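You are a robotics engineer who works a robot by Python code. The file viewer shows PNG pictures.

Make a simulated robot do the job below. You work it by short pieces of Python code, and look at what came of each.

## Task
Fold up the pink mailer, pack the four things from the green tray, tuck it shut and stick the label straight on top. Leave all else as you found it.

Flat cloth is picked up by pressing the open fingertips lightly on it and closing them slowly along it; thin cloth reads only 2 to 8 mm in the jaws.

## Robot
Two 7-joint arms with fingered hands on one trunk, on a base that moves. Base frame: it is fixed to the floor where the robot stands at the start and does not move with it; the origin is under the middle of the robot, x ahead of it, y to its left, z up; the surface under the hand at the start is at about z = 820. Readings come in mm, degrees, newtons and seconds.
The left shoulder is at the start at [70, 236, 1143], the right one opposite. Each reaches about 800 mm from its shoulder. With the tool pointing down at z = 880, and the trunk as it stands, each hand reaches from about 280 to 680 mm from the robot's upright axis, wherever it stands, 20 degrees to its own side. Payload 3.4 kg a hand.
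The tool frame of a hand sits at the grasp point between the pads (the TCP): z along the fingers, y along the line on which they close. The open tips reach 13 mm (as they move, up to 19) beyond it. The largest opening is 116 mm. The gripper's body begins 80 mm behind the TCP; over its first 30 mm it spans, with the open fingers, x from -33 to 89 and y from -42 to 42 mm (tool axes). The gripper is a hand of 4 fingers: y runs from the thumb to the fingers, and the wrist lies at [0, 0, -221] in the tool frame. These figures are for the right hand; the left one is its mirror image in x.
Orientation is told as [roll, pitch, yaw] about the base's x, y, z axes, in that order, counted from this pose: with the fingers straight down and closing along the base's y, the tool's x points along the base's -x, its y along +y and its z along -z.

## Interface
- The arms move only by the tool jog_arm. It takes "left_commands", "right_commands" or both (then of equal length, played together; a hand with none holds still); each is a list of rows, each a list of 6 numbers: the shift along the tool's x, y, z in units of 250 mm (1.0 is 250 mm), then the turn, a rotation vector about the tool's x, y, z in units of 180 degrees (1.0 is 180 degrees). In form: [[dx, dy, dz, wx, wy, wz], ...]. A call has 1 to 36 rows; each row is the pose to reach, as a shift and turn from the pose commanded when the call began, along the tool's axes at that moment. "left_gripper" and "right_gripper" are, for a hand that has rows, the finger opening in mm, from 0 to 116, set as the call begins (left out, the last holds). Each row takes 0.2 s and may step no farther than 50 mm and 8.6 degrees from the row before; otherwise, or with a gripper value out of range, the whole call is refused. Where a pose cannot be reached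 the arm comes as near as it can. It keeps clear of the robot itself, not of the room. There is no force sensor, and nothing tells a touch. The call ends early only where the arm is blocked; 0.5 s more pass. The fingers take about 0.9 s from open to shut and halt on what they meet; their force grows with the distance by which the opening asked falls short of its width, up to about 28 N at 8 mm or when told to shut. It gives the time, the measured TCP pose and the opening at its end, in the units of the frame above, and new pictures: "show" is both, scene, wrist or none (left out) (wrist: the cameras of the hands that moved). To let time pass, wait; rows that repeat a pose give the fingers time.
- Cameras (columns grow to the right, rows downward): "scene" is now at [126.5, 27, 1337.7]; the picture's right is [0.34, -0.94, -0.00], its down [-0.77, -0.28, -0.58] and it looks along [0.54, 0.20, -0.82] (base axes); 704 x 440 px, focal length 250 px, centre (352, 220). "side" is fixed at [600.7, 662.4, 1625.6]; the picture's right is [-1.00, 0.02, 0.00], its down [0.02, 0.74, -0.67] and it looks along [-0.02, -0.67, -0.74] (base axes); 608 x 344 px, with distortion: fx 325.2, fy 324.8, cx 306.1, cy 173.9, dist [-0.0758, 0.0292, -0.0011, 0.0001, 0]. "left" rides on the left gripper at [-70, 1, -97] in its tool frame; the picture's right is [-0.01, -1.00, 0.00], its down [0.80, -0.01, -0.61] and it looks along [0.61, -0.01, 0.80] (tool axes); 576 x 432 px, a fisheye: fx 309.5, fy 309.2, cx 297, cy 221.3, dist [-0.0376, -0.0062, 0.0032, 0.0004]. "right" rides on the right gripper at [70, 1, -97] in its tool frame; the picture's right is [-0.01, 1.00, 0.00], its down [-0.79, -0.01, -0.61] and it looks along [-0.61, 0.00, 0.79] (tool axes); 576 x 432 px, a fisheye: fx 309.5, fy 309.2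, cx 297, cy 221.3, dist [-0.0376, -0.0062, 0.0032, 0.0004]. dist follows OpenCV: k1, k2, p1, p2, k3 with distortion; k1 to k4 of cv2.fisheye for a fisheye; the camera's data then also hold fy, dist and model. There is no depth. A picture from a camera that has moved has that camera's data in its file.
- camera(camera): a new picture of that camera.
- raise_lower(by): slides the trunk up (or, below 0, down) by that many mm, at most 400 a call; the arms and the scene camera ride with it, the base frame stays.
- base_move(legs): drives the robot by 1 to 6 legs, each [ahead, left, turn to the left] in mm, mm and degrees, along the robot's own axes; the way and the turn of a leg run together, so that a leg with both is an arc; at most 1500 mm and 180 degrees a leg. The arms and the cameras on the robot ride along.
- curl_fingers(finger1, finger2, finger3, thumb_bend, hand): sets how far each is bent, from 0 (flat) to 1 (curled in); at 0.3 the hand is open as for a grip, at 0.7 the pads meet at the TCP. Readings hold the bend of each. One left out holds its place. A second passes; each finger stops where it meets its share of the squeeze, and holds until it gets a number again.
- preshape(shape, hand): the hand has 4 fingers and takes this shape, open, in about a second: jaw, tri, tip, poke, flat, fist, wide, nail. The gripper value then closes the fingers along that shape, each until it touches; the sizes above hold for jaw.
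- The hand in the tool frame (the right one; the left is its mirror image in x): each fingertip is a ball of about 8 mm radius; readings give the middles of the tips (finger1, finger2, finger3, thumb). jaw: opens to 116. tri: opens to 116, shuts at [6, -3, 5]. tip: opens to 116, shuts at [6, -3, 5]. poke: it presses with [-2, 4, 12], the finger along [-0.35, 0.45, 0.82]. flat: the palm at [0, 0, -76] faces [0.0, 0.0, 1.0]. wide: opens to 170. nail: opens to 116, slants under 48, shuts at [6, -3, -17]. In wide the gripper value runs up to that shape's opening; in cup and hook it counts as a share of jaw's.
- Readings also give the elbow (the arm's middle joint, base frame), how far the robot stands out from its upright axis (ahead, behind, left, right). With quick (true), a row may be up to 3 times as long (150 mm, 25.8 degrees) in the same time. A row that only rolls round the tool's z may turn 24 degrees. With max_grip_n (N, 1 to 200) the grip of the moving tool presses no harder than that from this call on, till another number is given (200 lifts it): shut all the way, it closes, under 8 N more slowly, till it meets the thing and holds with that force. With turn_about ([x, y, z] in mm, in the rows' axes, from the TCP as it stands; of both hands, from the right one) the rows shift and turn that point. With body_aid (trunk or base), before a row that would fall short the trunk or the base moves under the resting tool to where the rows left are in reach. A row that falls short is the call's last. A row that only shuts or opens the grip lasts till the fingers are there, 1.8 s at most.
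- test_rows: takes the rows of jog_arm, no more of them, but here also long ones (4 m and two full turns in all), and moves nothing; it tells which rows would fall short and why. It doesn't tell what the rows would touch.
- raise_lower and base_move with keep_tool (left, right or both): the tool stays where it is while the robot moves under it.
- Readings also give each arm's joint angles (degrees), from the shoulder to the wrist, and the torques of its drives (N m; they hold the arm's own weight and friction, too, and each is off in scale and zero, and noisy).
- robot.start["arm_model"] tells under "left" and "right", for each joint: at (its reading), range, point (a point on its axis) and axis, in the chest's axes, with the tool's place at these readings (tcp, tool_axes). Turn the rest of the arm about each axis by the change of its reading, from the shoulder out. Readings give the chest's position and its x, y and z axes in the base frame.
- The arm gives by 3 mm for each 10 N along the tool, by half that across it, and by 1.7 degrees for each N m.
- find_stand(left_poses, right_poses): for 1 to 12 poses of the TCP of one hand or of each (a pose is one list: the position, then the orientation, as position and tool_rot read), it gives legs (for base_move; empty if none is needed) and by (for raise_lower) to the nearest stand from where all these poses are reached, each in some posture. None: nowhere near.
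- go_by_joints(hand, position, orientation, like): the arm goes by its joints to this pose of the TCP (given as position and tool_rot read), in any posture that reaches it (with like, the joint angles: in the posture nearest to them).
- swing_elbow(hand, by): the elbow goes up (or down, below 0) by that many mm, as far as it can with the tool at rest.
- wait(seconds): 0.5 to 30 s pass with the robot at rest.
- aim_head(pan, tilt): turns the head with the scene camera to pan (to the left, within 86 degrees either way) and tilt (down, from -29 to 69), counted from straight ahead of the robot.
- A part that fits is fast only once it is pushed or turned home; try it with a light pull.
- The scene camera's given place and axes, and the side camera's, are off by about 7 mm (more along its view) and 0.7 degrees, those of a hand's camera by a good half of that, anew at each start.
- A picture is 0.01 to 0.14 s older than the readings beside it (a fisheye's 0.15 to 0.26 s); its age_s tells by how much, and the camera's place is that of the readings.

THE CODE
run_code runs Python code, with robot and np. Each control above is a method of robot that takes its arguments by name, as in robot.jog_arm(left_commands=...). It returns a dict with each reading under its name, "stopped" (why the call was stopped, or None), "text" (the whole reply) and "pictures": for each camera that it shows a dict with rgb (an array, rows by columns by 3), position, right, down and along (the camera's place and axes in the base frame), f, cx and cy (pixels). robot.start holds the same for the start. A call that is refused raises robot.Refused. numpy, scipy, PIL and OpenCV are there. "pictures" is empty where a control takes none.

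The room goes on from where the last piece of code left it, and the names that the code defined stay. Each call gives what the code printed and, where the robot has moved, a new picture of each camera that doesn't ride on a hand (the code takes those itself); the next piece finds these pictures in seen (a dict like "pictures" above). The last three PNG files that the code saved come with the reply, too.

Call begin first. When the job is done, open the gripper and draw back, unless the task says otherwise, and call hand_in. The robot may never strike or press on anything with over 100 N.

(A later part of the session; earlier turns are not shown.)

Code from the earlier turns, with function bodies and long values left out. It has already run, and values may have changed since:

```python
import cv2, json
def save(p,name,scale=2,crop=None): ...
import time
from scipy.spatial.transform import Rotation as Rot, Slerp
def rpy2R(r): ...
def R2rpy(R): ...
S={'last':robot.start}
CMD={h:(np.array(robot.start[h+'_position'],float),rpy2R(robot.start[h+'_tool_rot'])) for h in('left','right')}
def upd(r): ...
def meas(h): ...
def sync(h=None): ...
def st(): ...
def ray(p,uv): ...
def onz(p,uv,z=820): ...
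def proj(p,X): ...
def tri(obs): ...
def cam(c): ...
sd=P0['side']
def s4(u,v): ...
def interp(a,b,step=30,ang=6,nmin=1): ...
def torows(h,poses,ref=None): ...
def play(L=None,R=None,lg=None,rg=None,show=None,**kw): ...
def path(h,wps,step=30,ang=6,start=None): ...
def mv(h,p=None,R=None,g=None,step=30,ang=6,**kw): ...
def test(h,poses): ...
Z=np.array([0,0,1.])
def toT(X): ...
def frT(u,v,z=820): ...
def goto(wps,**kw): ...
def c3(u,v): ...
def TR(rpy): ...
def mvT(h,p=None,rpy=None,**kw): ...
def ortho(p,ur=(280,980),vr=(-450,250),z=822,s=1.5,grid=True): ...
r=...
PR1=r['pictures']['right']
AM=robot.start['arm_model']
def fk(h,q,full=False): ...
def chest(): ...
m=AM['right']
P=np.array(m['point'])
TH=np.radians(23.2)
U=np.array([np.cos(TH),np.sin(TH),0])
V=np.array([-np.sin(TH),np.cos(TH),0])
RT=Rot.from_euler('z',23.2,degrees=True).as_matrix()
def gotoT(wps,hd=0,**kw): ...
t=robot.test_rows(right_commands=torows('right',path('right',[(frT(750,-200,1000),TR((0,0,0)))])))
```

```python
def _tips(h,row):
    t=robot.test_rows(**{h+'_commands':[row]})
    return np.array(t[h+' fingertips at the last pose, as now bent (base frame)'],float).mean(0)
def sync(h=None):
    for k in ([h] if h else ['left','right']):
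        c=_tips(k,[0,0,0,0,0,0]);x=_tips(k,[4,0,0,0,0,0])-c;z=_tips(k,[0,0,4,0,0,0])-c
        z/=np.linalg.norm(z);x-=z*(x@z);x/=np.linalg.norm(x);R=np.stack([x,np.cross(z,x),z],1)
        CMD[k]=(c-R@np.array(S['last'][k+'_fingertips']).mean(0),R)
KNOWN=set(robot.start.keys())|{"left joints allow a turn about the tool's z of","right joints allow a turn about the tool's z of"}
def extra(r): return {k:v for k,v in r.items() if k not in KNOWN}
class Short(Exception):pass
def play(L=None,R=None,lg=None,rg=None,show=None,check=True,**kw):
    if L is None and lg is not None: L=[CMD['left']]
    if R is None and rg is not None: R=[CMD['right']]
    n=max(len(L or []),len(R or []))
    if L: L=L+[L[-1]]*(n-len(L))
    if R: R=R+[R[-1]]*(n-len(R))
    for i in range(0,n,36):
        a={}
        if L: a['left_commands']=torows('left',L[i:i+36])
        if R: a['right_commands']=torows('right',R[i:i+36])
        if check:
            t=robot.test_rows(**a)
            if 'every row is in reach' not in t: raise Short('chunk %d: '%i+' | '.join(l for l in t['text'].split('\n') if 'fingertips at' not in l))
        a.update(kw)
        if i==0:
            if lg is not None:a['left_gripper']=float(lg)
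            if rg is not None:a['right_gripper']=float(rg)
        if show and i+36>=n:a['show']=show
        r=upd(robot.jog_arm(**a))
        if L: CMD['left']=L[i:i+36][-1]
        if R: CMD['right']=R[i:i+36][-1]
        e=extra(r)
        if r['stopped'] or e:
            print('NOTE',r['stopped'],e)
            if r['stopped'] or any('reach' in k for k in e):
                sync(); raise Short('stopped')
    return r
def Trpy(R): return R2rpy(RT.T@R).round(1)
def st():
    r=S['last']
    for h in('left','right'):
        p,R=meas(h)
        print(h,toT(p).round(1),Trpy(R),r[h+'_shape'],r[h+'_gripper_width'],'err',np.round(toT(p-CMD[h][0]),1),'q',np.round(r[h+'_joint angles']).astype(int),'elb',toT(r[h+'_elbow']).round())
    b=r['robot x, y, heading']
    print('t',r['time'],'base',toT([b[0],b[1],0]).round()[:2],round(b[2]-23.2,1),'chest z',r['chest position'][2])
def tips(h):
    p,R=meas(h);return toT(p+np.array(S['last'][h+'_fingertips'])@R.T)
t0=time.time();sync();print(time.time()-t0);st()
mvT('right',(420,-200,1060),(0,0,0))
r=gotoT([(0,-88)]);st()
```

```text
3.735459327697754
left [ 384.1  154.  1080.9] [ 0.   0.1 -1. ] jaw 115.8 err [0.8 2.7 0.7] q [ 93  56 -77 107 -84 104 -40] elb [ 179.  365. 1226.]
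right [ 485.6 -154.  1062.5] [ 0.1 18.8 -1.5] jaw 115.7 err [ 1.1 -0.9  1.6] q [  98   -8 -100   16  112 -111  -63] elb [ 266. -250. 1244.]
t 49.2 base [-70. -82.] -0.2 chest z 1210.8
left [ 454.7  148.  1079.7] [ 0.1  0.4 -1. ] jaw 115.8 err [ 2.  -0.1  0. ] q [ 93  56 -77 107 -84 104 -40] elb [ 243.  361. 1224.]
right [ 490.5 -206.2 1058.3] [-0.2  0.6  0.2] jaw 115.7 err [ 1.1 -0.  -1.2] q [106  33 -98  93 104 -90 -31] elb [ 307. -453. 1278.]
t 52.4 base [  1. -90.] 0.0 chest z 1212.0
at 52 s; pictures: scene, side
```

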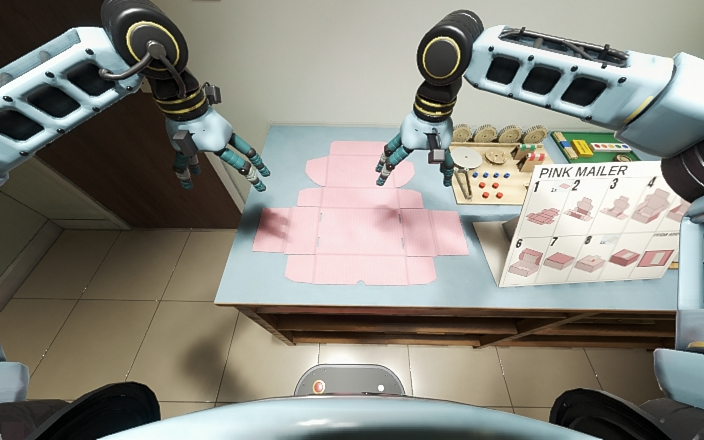

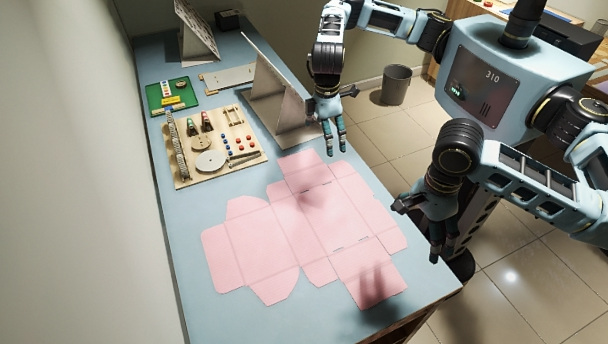

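```python
def snap(c):
    r=upd(robot.camera(camera=c)) if False else robot.camera(camera=c)
    p=r['pictures'][c];p['cam']=c
    if c in('left','right'): p['tool']=meas(c)
    return p
CAL=[]
for pos,rpy in [((470,-100,960),(0,10,0)),((470,-130,940),(0,0,35)),((470,-60,950),(0,0,-35)),((500,-110,930),(0,0,80)),((420,-100,900),(0,-10,0)),((480,-100,1020),(0,0,0))]:
    try:
        mvT('right',pos,rpy);upd(robot.wait(seconds=0.5));CAL.append(snap('right'))
    except Short as e: print(pos,rpy,e)
mvT('right',(420,-300,1100),(0,0,0))
for pos,rpy in [((450,0,1000),(0,0,-90)),((500,-60,940),(0,0,-90)),((470,-60,950),(0,0,-140)),((430,-70,930),(0,0,-175)),((520,-50,950),(0,0,-45)),((500,-70,1000),(0,0,-100))]:
    try:
        mvT('left',pos,rpy);upd(robot.wait(seconds=0.5));CAL.append(snap('left'))
    except Short as e: print(pos,rpy,e)
st()
def sheet(ims,name,cols=3,scale=1):
    h=max(i.shape[0] for i in ims);w=max(i.shape[1] for i in ims);rows=-(-len(ims)//cols)
    o=np.zeros((h*rows,w*cols,3),np.uint8)
    for k,i in enumerate(ims):o[k//cols*h:k//cols*h+i.shape[0],k%cols*w:k%cols*w+i.shape[1]]=i
    save(o,name,scale)
sheet([p['rgb'] for p in CAL],'a.png',4,0.7)
```

```text
(430, -70, 930) (0, 0, -175) chunk 0: left hand would fall short: row 4, 5, 6 (row 4: joint 7 at its end (1 is at the shoulder); short by 10.0 mm and 8.0 degrees; another posture of the arm reaches the last pose; with body_aid the robot looks for a place from which the rows are in reach)
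left [ 500.1  -70.5 1001. ] [  0.    0.  -99.9] jaw 115.8 err [ 0.1 -0.5  1. ] q [  85   15  -84   80  -96   94 -126] elb [ 343.  192. 1202.]
right [ 419.9 -303.6 1097.6] [0.1 0.  0.2] jaw 115.7 err [-0.1 -3.6 -2.4] q [ 100   57  -84  115  101 -101  -31] elb [ 238. -539. 1257.]
t 91.6 base [  1. -90.] 0.0 chest z 1223.5
at 92 s; pictures: scene, side, a.png
```

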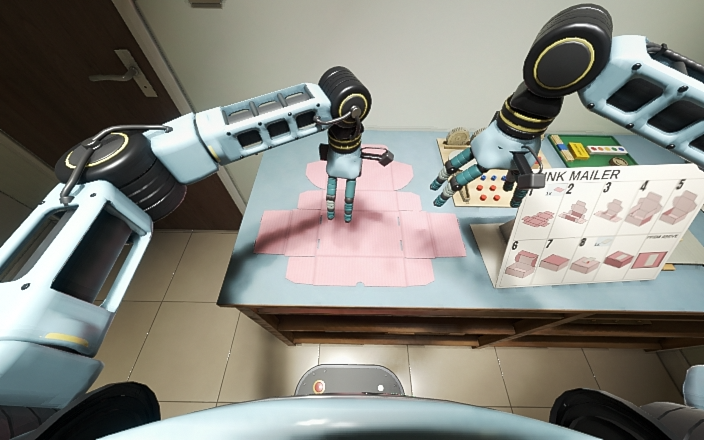

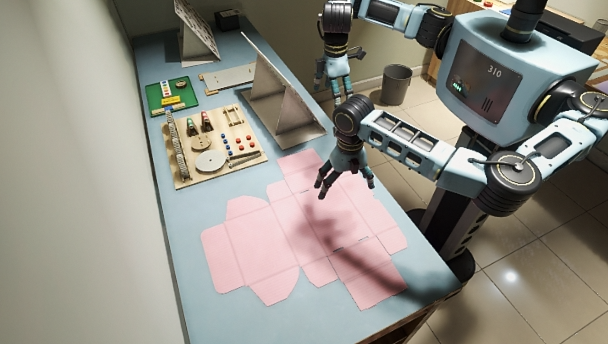

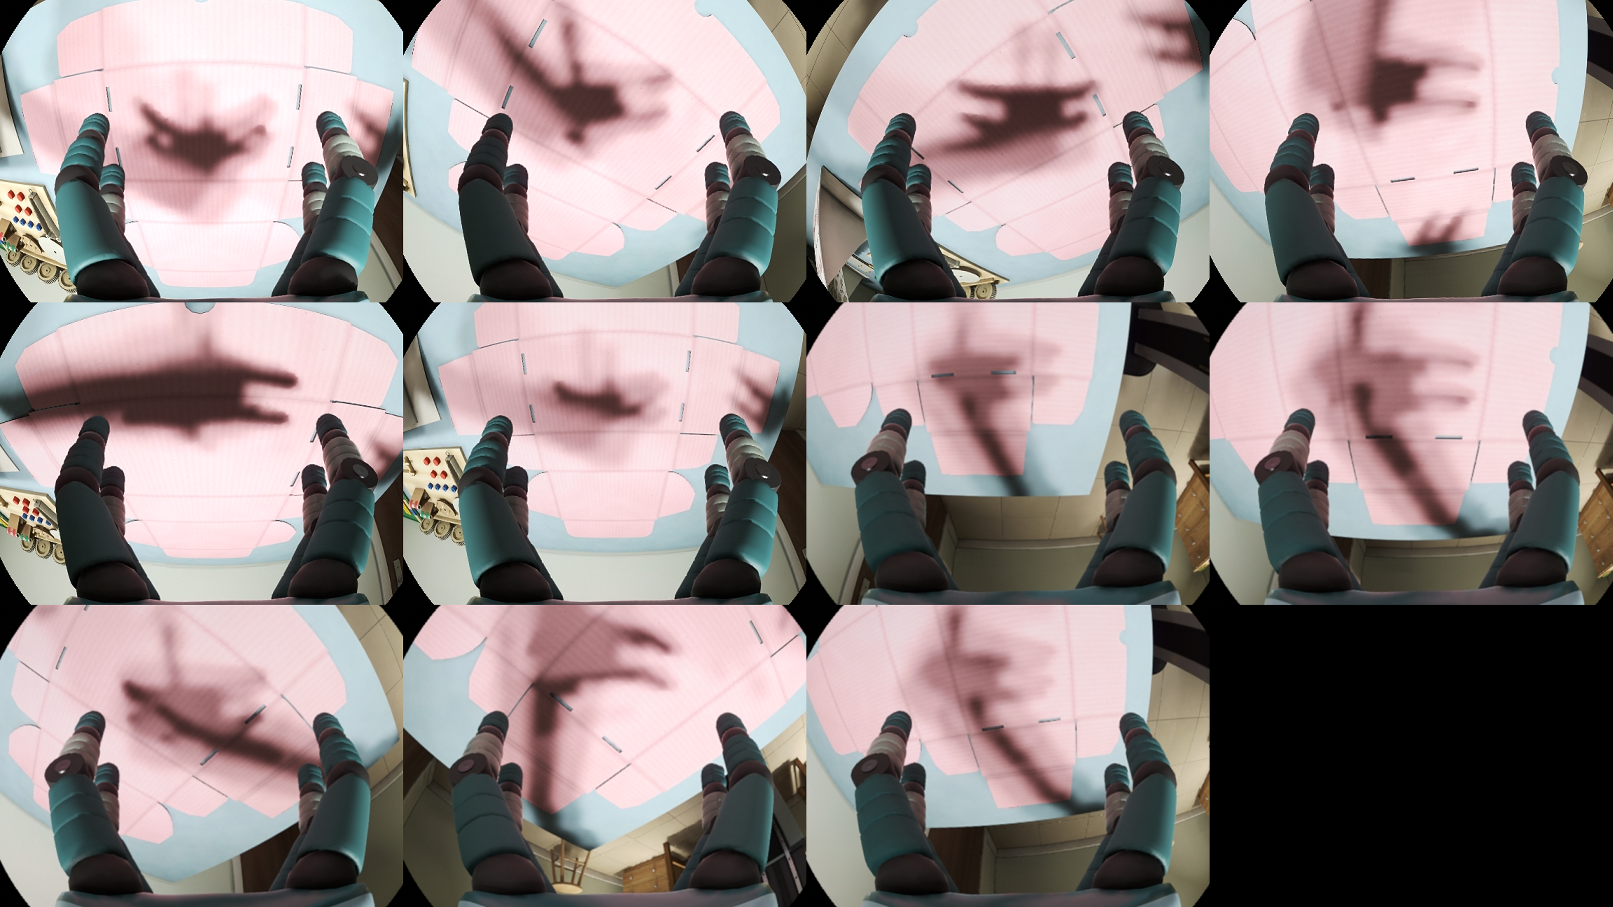

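```python
save(ortho(CAL[5],ur=(280,920),vr=(-430,250),s=2),'a.png',1)
```

```text
at 92 s; pictures: a.png
```

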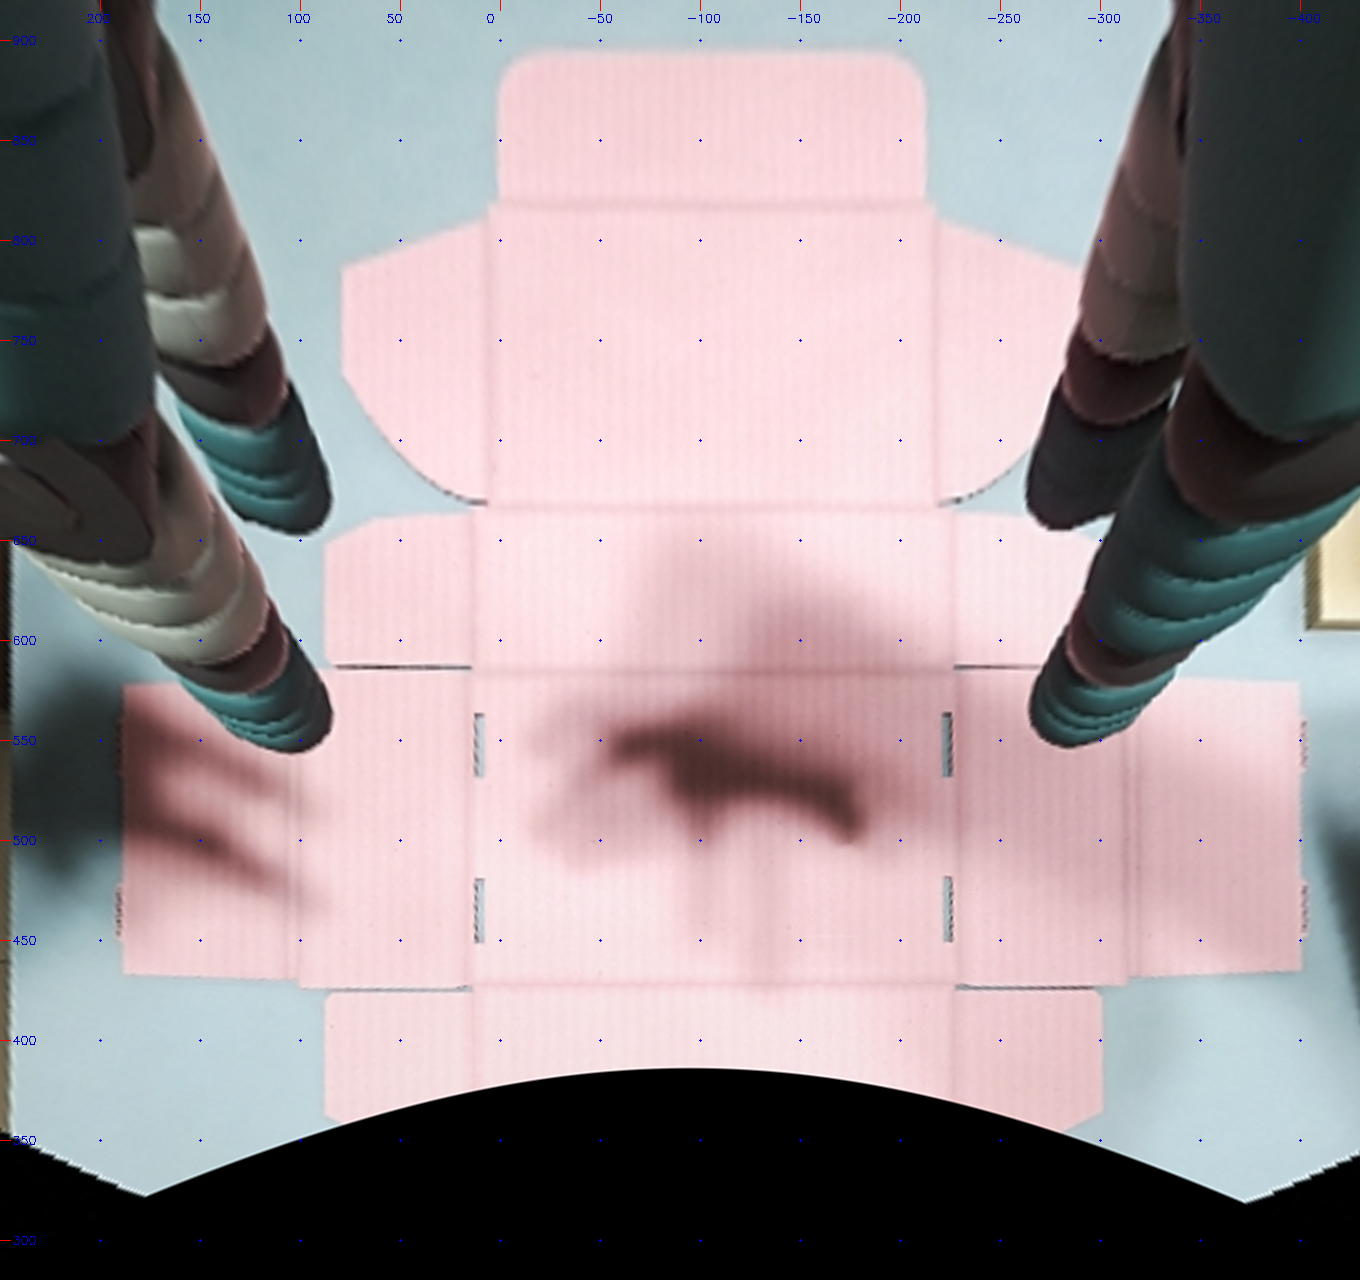

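```python
from scipy.optimize import least_squares
def pink(im):
    f=im.astype(np.float32);return np.clip(((f[...,0]-f[...,1])/(f.sum(2)+30)+0.01)/0.05,0,1)
VC=-106.5
half=[(346,8),(346,120.5),(349,120.5),(351,172),(363,194.5),(422,194.5),(425,191),(425,121),(427,121),(427,207),(431,207),(434,295.5),(578,295.5),(581,207),(585,207),(585,121),(587,121),(587,191),(590,194.5),(648,194.5),(661,168),(664,120.5),(667,120.5),(667,112),(669,122),(678,140),(690,153),(710,171),(734,185.5),(786,185.5),(811,113),(817,111),(817,107),(876,107),(886,103),(893,93),(894,88)]
poly=[(u,VC+v) for u,v in half]+[(u,VC-v) for u,v in half[::-1]]+[(352,VC-6),(355,VC),(352,VC+6)]
SS=3
def model_img(ur,vr):
    im=np.zeros((int((ur[1]-ur[0])*SS*4),int((vr[1]-vr[0])*SS*4)),np.uint8)
    f=lambda P:np.array([[(vr[1]-v)*SS*4+1.5,(ur[1]-u)*SS*4+1.5] for u,v in P]).round().astype(np.int32)
    cv2.fillPoly(im,[f(poly)],255)
    for s in(1,-1):
        for a,b in((449,481),(532,563.5)):cv2.fillPoly(im,[f([(a,VC+s*114.7),(b,VC+s*114.7),(b,VC+s*119.3),(a,VC+s*119.3)])],0)
    return cv2.GaussianBlur(cv2.resize(im,None,fx=.25,fy=.25,interpolation=cv2.INTER_AREA).astype(np.float32)/255,(0,0),2)
FE=[(u,VC+s*v) for s in(1,-1) for u,v in[(465,117),(548,117),(434,295.5),(578,295.5),(425,197),(587,197),(358,188),(652,188),(786,185),(888,100),(817,110)]]+[(350,VC)]
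def match(p,f,hw=22,sr=10):
    T=model_img((f[0]-hw,f[0]+hw),(f[1]-hw,f[1]+hw));w=hw+sr
    o=ortho(p,(f[0]-w,f[0]+w),(f[1]-w,f[1]+w),822,SS,False)
    if (o.sum(2)<60).mean()>0.01: return None
    I=cv2.GaussianBlur(pink(o),(0,0),1.5);c=cv2.matchTemplate(I,T,cv2.TM_CCOEFF_NORMED)
    _,mx,_,loc=cv2.minMaxLoc(c)
    return mx,(f[0]+sr-loc[1]/SS,f[1]+sr-loc[0]/SS)
OBS=[]
sc5=seen['scene'];sc5['cam']='scene';sd['cam']='side'
VIEWS=CAL+[sc5,sd]
for i,p in enumerate(VIEWS):
    n=0
    for j,f in enumerate(FE):
        m=match(p,f,sr=10 if i<11 else 16)
        if m and m[0]>(0.86 if j%11>1 else 0.75): OBS.append((i,j,proj(p,frT(*m[1],822))[0]));n+=1
    print(i,p['cam'],n)
def corr(p,x):
    q=dict(p);C=np.stack([p['right'],p['down'],p['along']],1)
    q['position']=p['position']+C@x[:3];C2=C@Rot.from_rotvec(np.radians(x[3:])).as_matrix()
    q['right'],q['down'],q['along']=C2.T;return q
names=['right','left','scene','side']
def res(x):
    cs={n:x[6*k:6*k+6] for k,n in enumerate(names)};z=x[24];F=np.array(FE)+x[25:].reshape(-1,2)
    ps=[corr(p,cs[p['cam']]) for p in VIEWS];o=[]
    for i,j,uv in OBS:o.append(proj(ps[i],frT(*F[j],z))[0]-uv)
    pri=np.concatenate([np.r_[x[6*k:6*k+3]/(4 if k<2 else 7),x[6*k+3:6*k+6]/(.4 if k<2 else .7)] for k in range(4)])
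    return np.r_[np.ravel(o)/0.8,pri,x[25:]/8]
x0=np.r_[np.zeros(24),822,np.zeros(2*len(FE))]
so=least_squares(res,x0,loss='soft_l1');x=so.x
print(x[:24].reshape(4,6).round(2),x[24]);print(np.c_[FE,x[25:].reshape(-1,2)].round(1))
e=res(x)[:2*len(OBS)]*.8;print('rms',np.sqrt((e**2).mean()),np.median(abs(e)))
COR={n:x[6*k:6*k+6] for k,n in enumerate(names)}
```

```text
0 right 13
1 right 12
2 right 10
3 right 9
4 right 8
5 right 16
6 left 9
7 left 8
8 left 12
9 left 7
10 left 10
11 scene 20
12 side 16
[[ -3.05  -0.31   1.25  -0.14  -0.19  -0.09]
 [ -1.64   1.34   0.03  -0.11   0.31   0.09]
 [ -2.79  -8.54 -12.    -0.41   0.06  -1.03]
 [  2.7   -5.4   -6.51   0.15  -0.09  -0.07]] 827.0679217025798
[[ 4.650e+02  1.050e+01 -6.000e-01 -7.300e+00]
 [ 5.480e+02  1.050e+01 -3.200e+00 -7.300e+00]
 [ 4.340e+02  1.890e+02 -3.000e-01 -1.040e+01]
 [ 5.780e+02  1.890e+02 -2.600e+00 -1.090e+01]
 [ 4.250e+02  9.050e+01 -1.000e-01 -8.900e+00]
 [ 5.870e+02  9.050e+01 -2.400e+00 -8.800e+00]
 [ 3.580e+02  8.150e+01  3.000e+00 -8.900e+00]
 [ 6.520e+02  8.150e+01 -3.400e+00 -8.400e+00]
 [ 7.860e+02  7.850e+01 -6.200e+00 -8.100e+00]
 [ 8.880e+02 -6.500e+00 -7.600e+00 -5.800e+00]
 [ 8.170e+02  3.500e+00 -5.900e+00 -6.100e+00]
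 [ 4.650e+02 -2.235e+02 -1.100e+00 -1.300e+00]
 [ 5.480e+02 -2.235e+02 -2.400e+00 -1.400e+00]
 [ 4.340e+02 -4.020e+02  1.300e+00  3.700e+00]
 [ 5.780e+02 -4.020e+02 -1.900e+00  2.700e+00]
 [ 4.250e+02 -3.035e+02  9.000e-01  6.000e-01]
 [ 5.870e+02 -3.035e+02 -1.800e+00  6.000e-01]
 [ 3.580e+02 -2.945e+02  3.400e+00  8.000e-01]
 [ 6.520e+02 -2.945e+02 -2.900e+00  6.000e-01]
 [ 7.860e+02 -2.915e+02 -4.700e+00 -2.000e-01]
 [ 8.880e+02 -2.065e+02 -6.700e+00 -1.500e+00]
 [ 8.170e+02 -2.165e+02 -5.700e+00 -2.000e+00]
 [ 3.500e+02 -1.065e+02  3.000e+00 -3.800e+00]]
rms 1.083573817726484 0.2986909739518637
at 92 s; pictures: none, as the robot has not moved
```

```python
def snap(c):
    p=robot.camera(camera=c)['pictures'][c];p['cam']=c
    q=corr(p,COR[c]);q['raw']=p
    if c in('left','right'): q['tool']=meas(c)
    return q
def shape(h,s): return upd(robot.preshape(shape=s,hand=h))
def grip(h,g,**kw): return play(**{h[0]+'g':g},**kw)
mvT('left',(420,150,1030),(0,0,-90))
mvT('right',(430,-150,1000),(0,0,0))
ims=[]
for s,g in [('nail',116),('nail',48),('nail',25),('nail',0),('poke',None),('flat',None),('tip',40),('jaw',20),('fist',None)]:
    if S['last']['right_shape']!=s: shape('right',s)
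    if g is not None: grip('right',g)
    upd(robot.wait(seconds=0.6))
    r=S['last'];print(s,g,r['right_gripper_width'],r['right_bend'],r['right_fingertips'])
    ims.append(snap('right')['rgb'][::-1,::-1])
shape('right','jaw')
sheet(ims,'a.png',3,1)
```

```text
nail 116 115.7 [0.3, 0.3, 0.3, 0.3] [[19.3, 65.8, 5.6], [-19.5, 66.0, 5.2], [-18.7, -66.3, 4.9], [19.6, -66.4, 5.4]]
nail 48 48.2 [0.58, 0.58, 0.58, 0.48] [[17.8, 28.1, -13.7], [-19.2, 28.1, -14.7], [-18.8, -29.6, -13.9], [19.1, -28.6, -12.8]]
nail 25 25.0 [0.66, 0.66, 0.66, 0.48] [[19.5, 20.9, -16.6], [-19.3, 21.0, -17.4], [-18.6, -20.5, -17.8], [18.8, -20.6, -17.4]]
nail 0 0.0 [0.77, 0.77, 0.77, 0.57] [[18.5, 5.1, -17.6], [-18.3, 4.4, -19.5], [-18.7, -4.6, -18.6], [19.6, -3.4, -18.7]]
poke None 0.0 [0.73, 0.73, 0.73, 0.2] [[19.2, 11.8, -21.0], [-19.0, 12.9, -20.9], [-19.4, -12.8, -21.8], [1.0, 1.7, 5.5]]
flat None 0.1 [0.58, 0.64, 0.64, 0.0] [[19.9, 20.0, 15.3], [-18.7, 9.7, 13.4], [-18.5, -10.3, 12.6], [8.6, 17.4, 1.8]]
tip 40 39.4 [0.56, 0.56, 0.57, 0.56] [[18.4, 27.9, 5.2], [-18.6, 28.0, 4.5], [-18.9, -26.8, 5.0], [18.5, -28.5, 4.0]]
jaw 20 19.2 [0.63, 0.63, 0.63, 0.63] [[18.8, 18.2, 5.3], [-19.7, 18.4, 5.4], [-18.8, -18.0, 5.4], [18.4, -17.5, 4.9]]
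fist None 0.0 [0.91, 0.75, 0.66, 0.31] [[18.8, -27.9, -17.4], [-19.0, -3.8, 3.1], [-19.5, -9.5, 10.9], [19.0, -35.6, 12.4]]
at 119 s; pictures: scene, side, a.png
```

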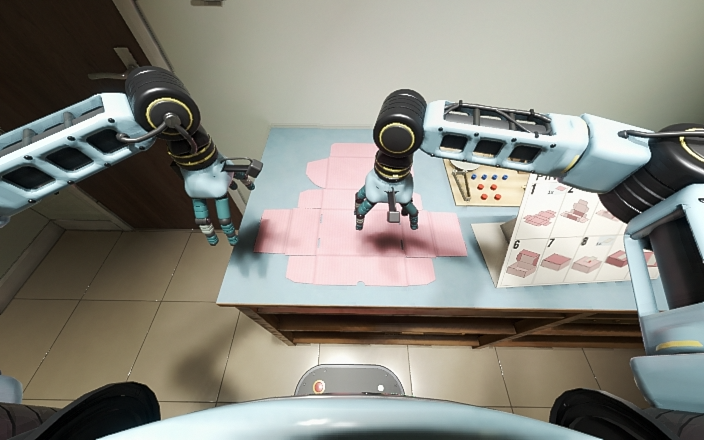

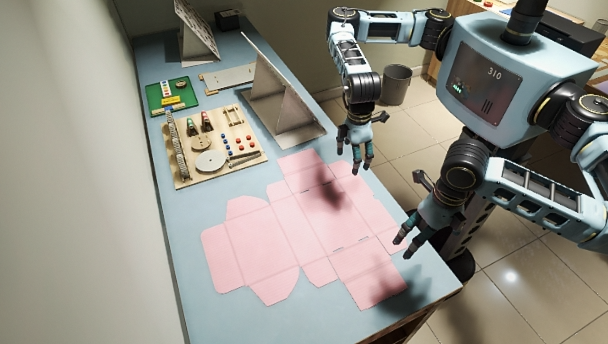

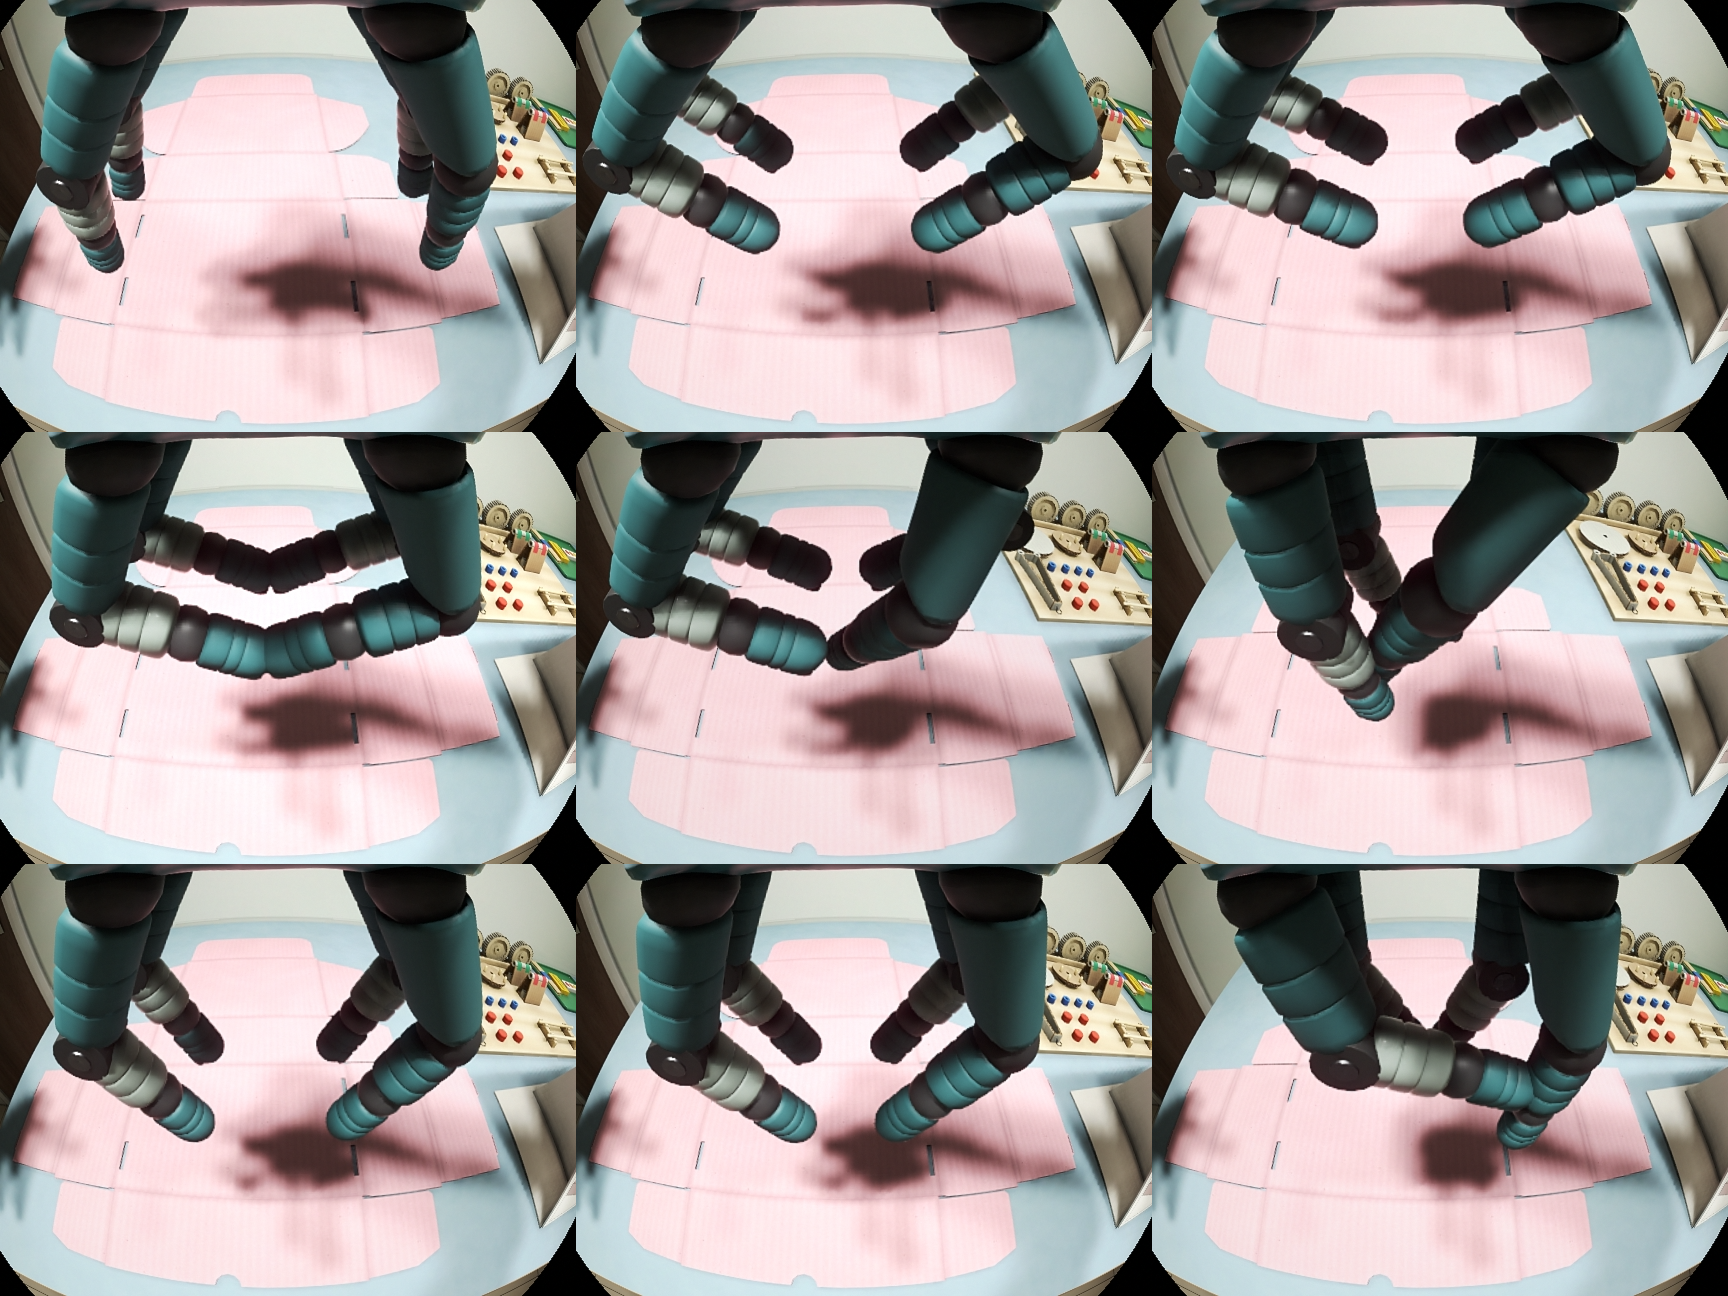

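```python
sheet([ims[1][100:290,140:430],ims[3][120:290,140:430]],'a.png',1,4)
grip('right',20)
mvT('right',(505,-150,860),(0,0,0))
for z in [850,844,841,839,837,835,833,831]:
    mvT('right',(505,-150,z),(0,0,0));r=S['last']
    print(z,toT(meas('right')[0]).round(1),tips('right')[:,2].round(1),r['right_joint torques'],r['chest position'][2])
    if meas('right')[0][2]-z>2.5:break
mvT('right',(505,-150,880),(0,0,0))
```

```text
850 [ 506.6 -148.9  848.8] [843.6 843.6 844.1 843.8] [13.21, -0.38, 4.97, 0.53, -0.16, 0.26, 0.17] 1225.0
844 [ 505.5 -150.1  844. ] [838.8 838.8 839.3 839. ] [13.32, -0.97, 4.93, 0.14, -0.11, 0.29, 0.15] 1225.0
841 [ 505.9 -150.1  839.7] [834.5 834.5 835.  834.7] [13.47, -0.34, 4.79, 0.05, -0.13, 0.25, 0.05] 1225.0
839 [ 505.2 -149.8  837.6] [832.4 832.4 832.9 832.6] [13.29, -0.95, 4.84, 0.21, -0.13, 0.3, 0.09] 1225.0
837 [ 504.8 -150.4  837.3] [832.1 832.1 832.6 832.3] [12.5, -1.33, 4.44, 0.05, -0.17, 0.35, 0.11] 1225.1
835 [ 504.7 -150.3  837.1] [831.9 831.9 832.4 832.1] [10.01, -0.42, 2.82, 0.54, 0.17, 0.04, 0.12] 1225.2
833 [ 506.4 -151.9  836.2] [832.4 832.3 832.  832.3] [9.09, -1.18, 1.89, -0.09, 0.04, 0.32, 0.09] 1225.6
at 129 s; pictures: scene, side, a.png
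```

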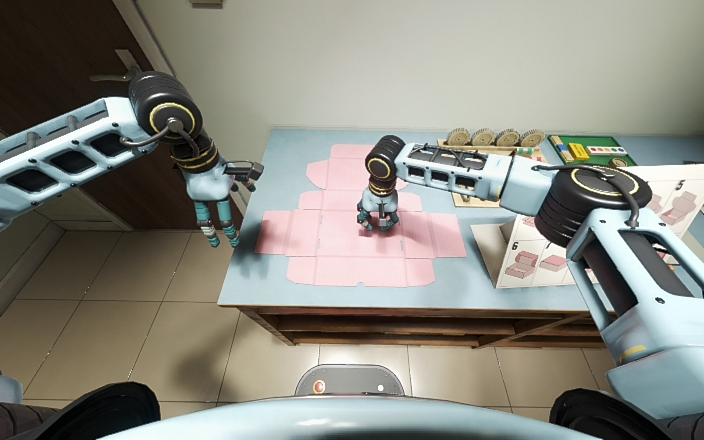

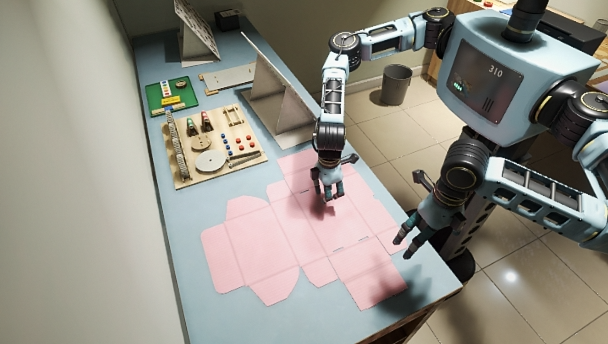

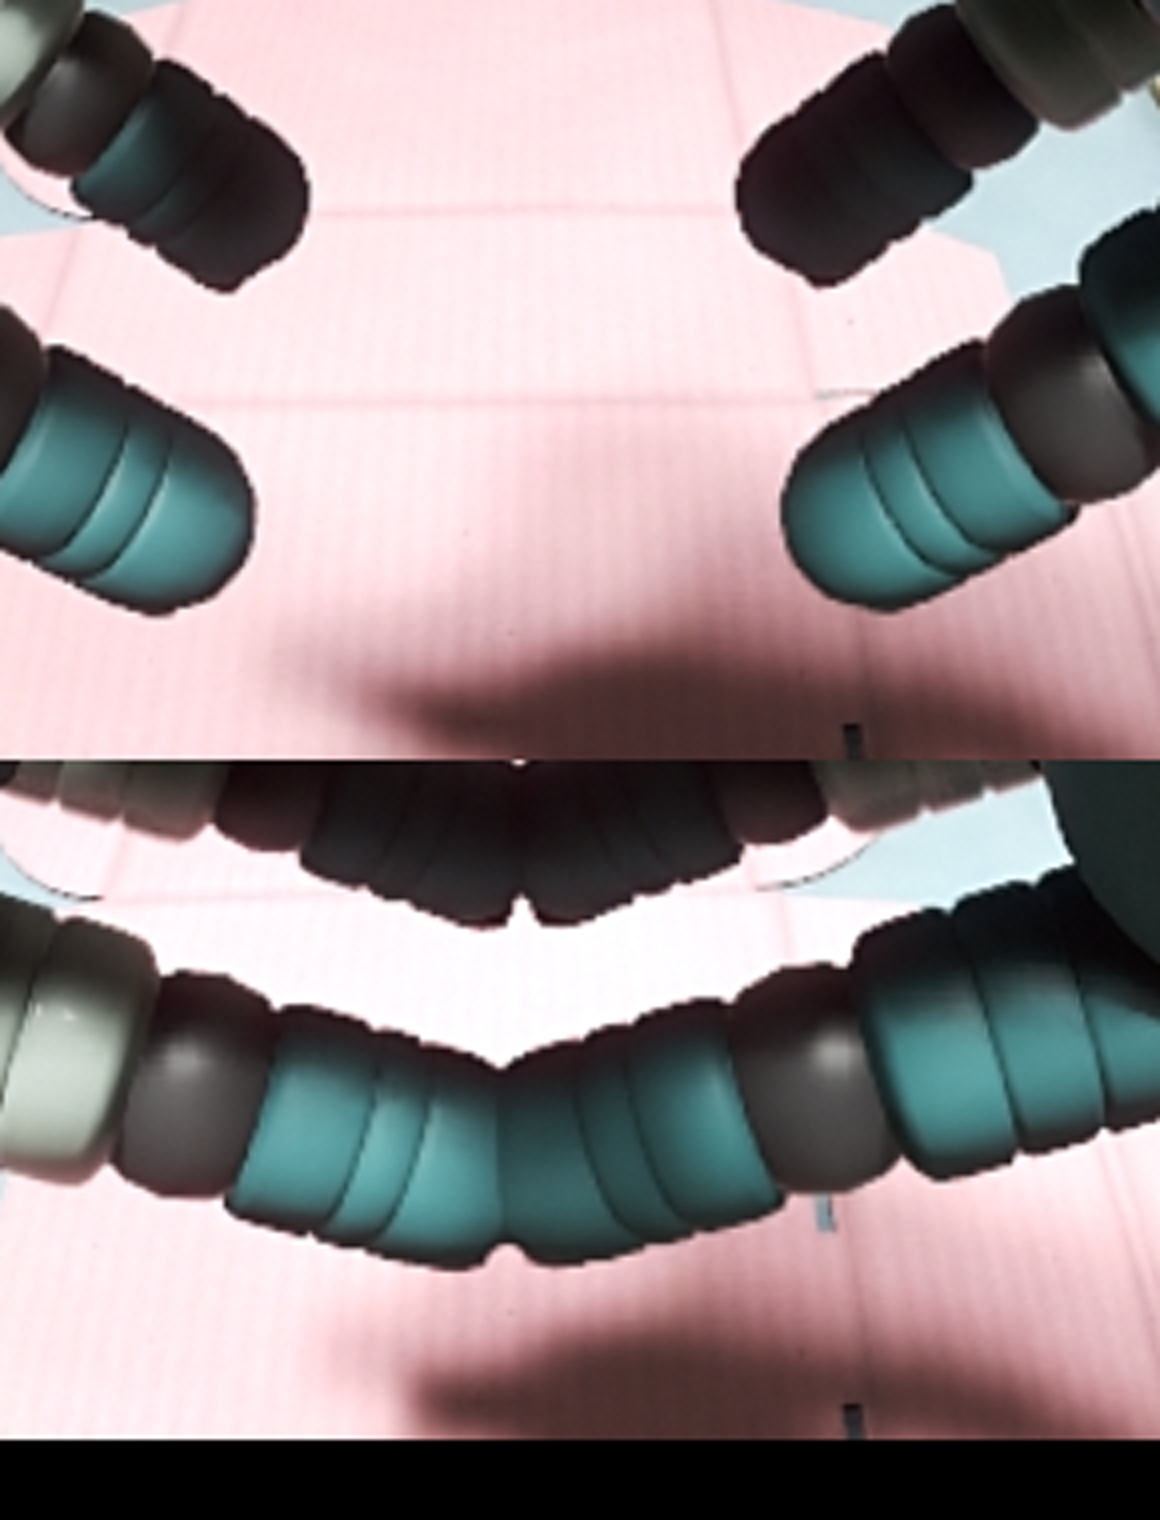

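```python
def res2(x): return np.r_[res(x),(x[24]-823)/0.1]
so=least_squares(res2,so.x,loss='soft_l1');x=so.x
print(x[:24].reshape(4,6).round(2),x[24]);FT=np.array(FE)+x[25:].reshape(-1,2);print(FT.round(1).tolist())
e=res(x)[:2*len(OBS)]*.8;print('rms',np.sqrt((e**2).mean()),np.median(abs(e)))
COR={n:x[6*k:6*k+6] for k,n in enumerate(names)}
mvT('right',(380,-355,880),(0,0,0))
mvT('right',(380,-355,850),(0,0,0))
for z in [842,839,837,835,833,831,829]:
    mvT('right',(380,-355,z),(0,0,0));r=S['last']
    print(z,toT(meas('right')[0]).round(1),tips('right')[:,2].round(1),r['right_joint torques'],r['chest position'][2])
    if meas('right')[0][2]-z>2.0:break
p=snap('right');save(p['rgb'][::-1,::-1],'a.png',2)
mvT('right',(380,-300,920),(0,0,0));st()
```

```text
[[-3.   -2.62  4.26 -0.13 -0.2  -0.09]
 [-1.74 -0.94  2.94 -0.1   0.34  0.1 ]
 [-2.72 -6.35 -9.6  -0.42  0.06 -1.02]
 [ 2.34 -3.63 -4.63  0.11 -0.07 -0.07]] 823.0114634140898
[[464.4, 3.3], [544.9, 3.2], [433.6, 178.9], [575.5, 178.3], [424.7, 81.7], [584.7, 81.9], [360.6, 72.8], [648.7, 73.2], [780.0, 70.4], [880.7, -12.2], [811.3, -2.6], [463.8, -224.9], [545.6, -225.0], [434.7, -398.6], [576.0, -399.5], [425.4, -303.1], [585.3, -303.1], [360.7, -294.0], [649.3, -294.1], [781.5, -291.8], [881.5, -208.1], [811.5, -218.6], [352.8, -110.4]]
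rms 1.1058654105571635 0.30292167369856315
842 [ 379.9 -356.3  842.5] [838.7 837.9 837.2 837.3] [7.97, 0.22, 4.32, 1.21, -0.16, 0.26, 0.13] 1223.1
839 [ 380.9 -357.2  839.9] [836.1 835.3 834.6 834.7] [7.94, 0.05, 4.33, 0.86, -0.18, 0.25, 0.15] 1223.1
837 [ 379.9 -355.9  838.1] [834.3 833.5 832.8 832.9] [8.08, -0.01, 4.73, 0.93, -0.17, 0.3, 0.12] 1223.1
835 [ 380.6 -355.   835. ] [831.2 830.4 829.7 829.8] [8.21, 0.44, 4.46, 0.79, -0.16, 0.29, 0.14] 1223.1
833 [ 379.8 -355.8  833. ] [829.2 828.4 827.7 827.8] [7.23, 0.06, 4.1, 0.82, -0.09, 0.32, 0.14] 1223.1
831 [ 379.9 -355.7  832.9] [829.  828.3 827.7 827.7] [5.41, -0.13, 2.45, 0.35, 0.03, 0.55, 0.17] 1224.7
829 [ 380.2 -354.9  834.4] [830.5 830.5 830.7 829.9] [4.54, 0.42, 0.87, -0.08, -0.13, 0.48, 0.1] 1224.1
left [ 420.9  149.2 1029.3] [ -0.1  -0.1 -90. ] jaw 115.8 err [ 0.9 -0.8 -0.7] q [  82   63  -76  118  -90   97 -126] elb [ 221.  376. 1212.]
right [ 378.8 -299.7  921.9] [-0.1  0.   0.3] jaw 19.9 err [-1.2  0.3  1.9] q [  85   62 -101  125   79  -79  -26] elb [ 220. -554. 1207.]
t 137.8 base [  1. -90.] 0.0 chest z 1226.7
at 138 s; pictures: scene, side, a.png
```

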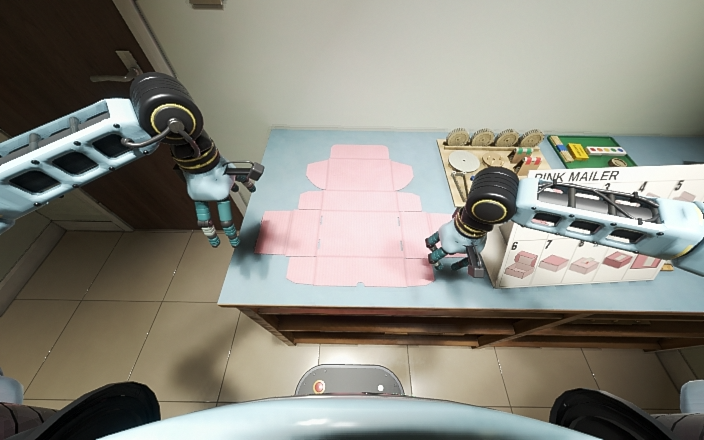

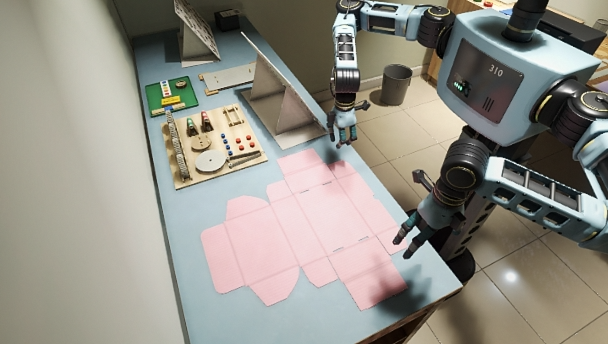

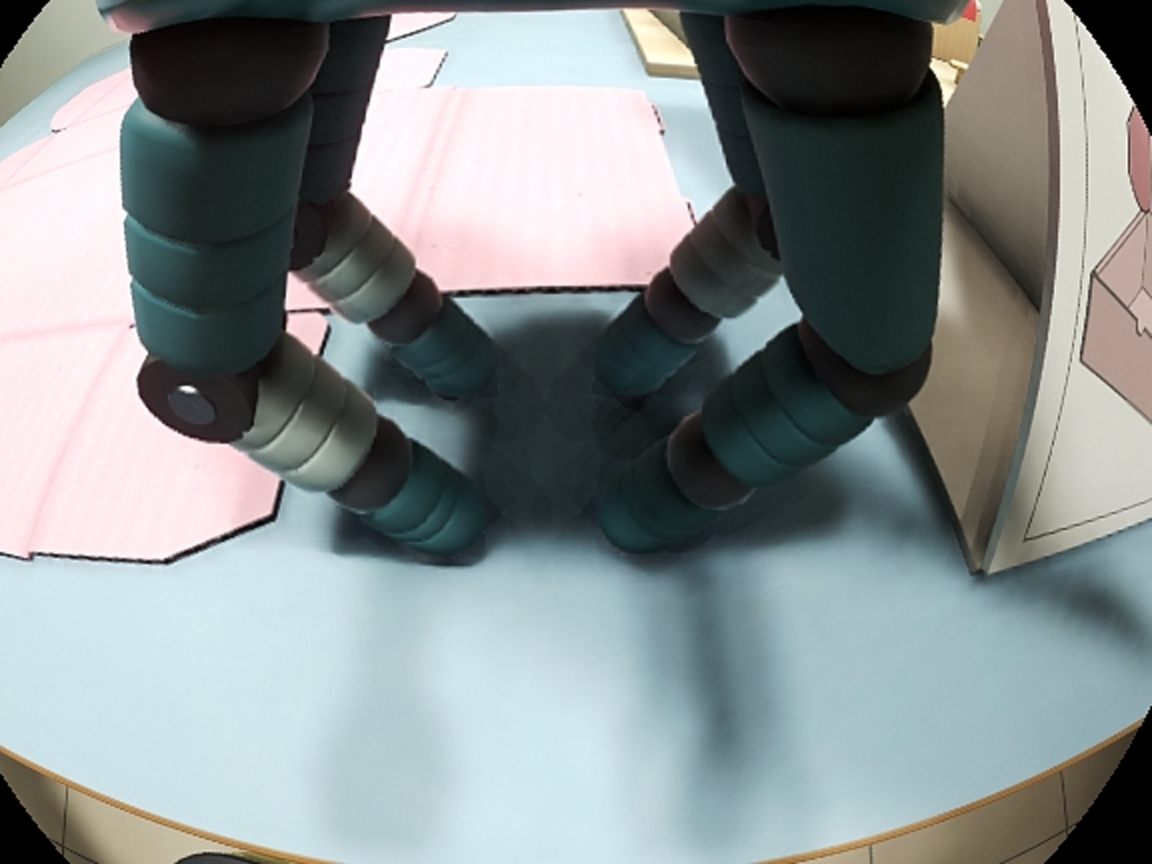

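```python
def nrm(a): a=np.array(a,float);return a/np.linalg.norm(a)
def Rzy(z,y):
    z=nrm(z);y=np.array(y,float);y=nrm(y-z*(y@z));return np.stack([np.cross(y,z),y,z],1)
def Rt(rpy): return rpy2R(rpy)   # orientation in the T frame
def rot(ax,a): return Rot.from_rotvec(nrm(ax)*np.radians(a)).as_matrix()
def sind(a):return np.sin(np.radians(a))
def cosd(a):return np.cos(np.radians(a))
def curT(h,pt=(0,0,0)):
    p,R=CMD[h];return toT(p+R@np.array(pt,float)),RT.T@R
def tp(h,wps,pt=(0,0,0),step=25,ang=6,start=None):
    """path of tool point pt through waypoints (posT,RT) given in the T frame"""
    pt=np.array(pt,float);cur=start or curT(h,pt);out=[]
    for w in wps:
        p,R=w if (len(w)==2) else (w,None)
        p=cur[0] if p is None else np.array(p,float);R=cur[1] if R is None else (rpy2R(R) if np.ndim(R)==1 else R)
        out+=interp(cur,(p,R),step,ang);cur=(p,R)
    return [(RT@(p-R@pt),RT@R) for p,R in out]
def go(h,wps,pt=(0,0,0),g=None,step=25,ang=6,**kw):
    ps=tp(h,wps,pt,step,ang)
    return play(L=ps,lg=g,**kw) if h=='left' else play(R=ps,rg=g,**kw)
def at(h,pt=(0,0,0)):
    p,R=meas(h);return toT(p+R@np.array(pt,float))
def rel(h,d,**kw): return go(h,[(curT(h)[0]+d,None)],**kw)
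def tq(h): return np.array(S['last'][h+'_joint torques'])
def force(h,t0):
    c,Rc=chest();p,R,pts,axs=fk(h,S['last'][h+'_joint angles'],True)
    J=np.cross(axs,(p-pts)/1000)
    F=np.linalg.lstsq(J[:6],-(tq(h)-t0)[:6],rcond=None)[0]
    return toT(Rc@F).round(1)
def wait(s=0.5): return upd(robot.wait(seconds=s))
def look(h,name,scale=2,crop=None,k=0):
    p=snap(h);im=np.rot90(p['rgb'],k);save(im,name,scale,crop);return p
LOW=(0,66,5.3)
def scoopR(t,az=0,side=1):
    # fingers point along azimuth az (0=+u), tilted t from straight down; the fingers of side (+1: finger1/2) are the lower pair
    d=np.array([cosd(az),sind(az),0]);return Rzy(d*sind(t)-Z*cosd(t),side*(-d*cosd(t)-Z*sind(t)))
go('left',[((450,100,980),(0,0,0)),((500,0,920),(0,0,90))],g=12)
RLp=rot((1,0,0),-15)@Rt((0,0,90))
go('left',[((520,-40,860),RLp)])
shape('right','nail')
go('right',[((340,-220,920),(0,0,90))])
st()
try: go('right',[((325,-150,860),scoopR(60))],LOW)
except Short as e: print(e)
st();print(tips('right').round(1),tips('left').round(1))
look('right','a.png',1.5);look('left','b.png',1.5)
```

```text
left [520.2 -39.3 860.2] [ 0.  14.8 89.9] jaw 11.8 err [0.2 0.7 0.2] q [  63   24  -77   76 -105   74   48] elb [ 304.  230. 1112.]
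right [ 339.6 -219.7  921.8] [ 0.2  0.3 89.9] nail 115.6 err [-0.4  0.3  1.8] q [  87   48 -104  129   78  -79  -97] elb [ 272. -509. 1210.]
t 150.0 base [  1. -90.] 0.0 chest z 1225.8
left [519.  -37.9 859.4] [ 0.  14.8 89.9] jaw 11.8 err [-1.   2.1 -0.6] q [  62   24  -77   76 -105   74   48] elb [ 303.  234. 1114.]
right [ 352.7 -149.8  921.1] [-59.9   0.1  89.8] nail 115.6 err [-0.7  0.2  1.3] q [  75   16 -129  134    2 -112  -52] elb [ 327. -382. 1141.]
t 152.5 base [  1. -90.] 0.0 chest z 1230.8
[[ 323.  -169.1  861.2]
 [ 324.  -130.7  862. ]
 [ 390.6 -131.1  975.8]
 [ 390.4 -168.5  976.2]] [[504.8 -20.8 850.9]
 [505.8 -57.6 860. ]
 [533.5 -57.  860.4]
 [533.6 -20.4 850.1]]
at 153 s; pictures: scene, side, a.png, b.png
```

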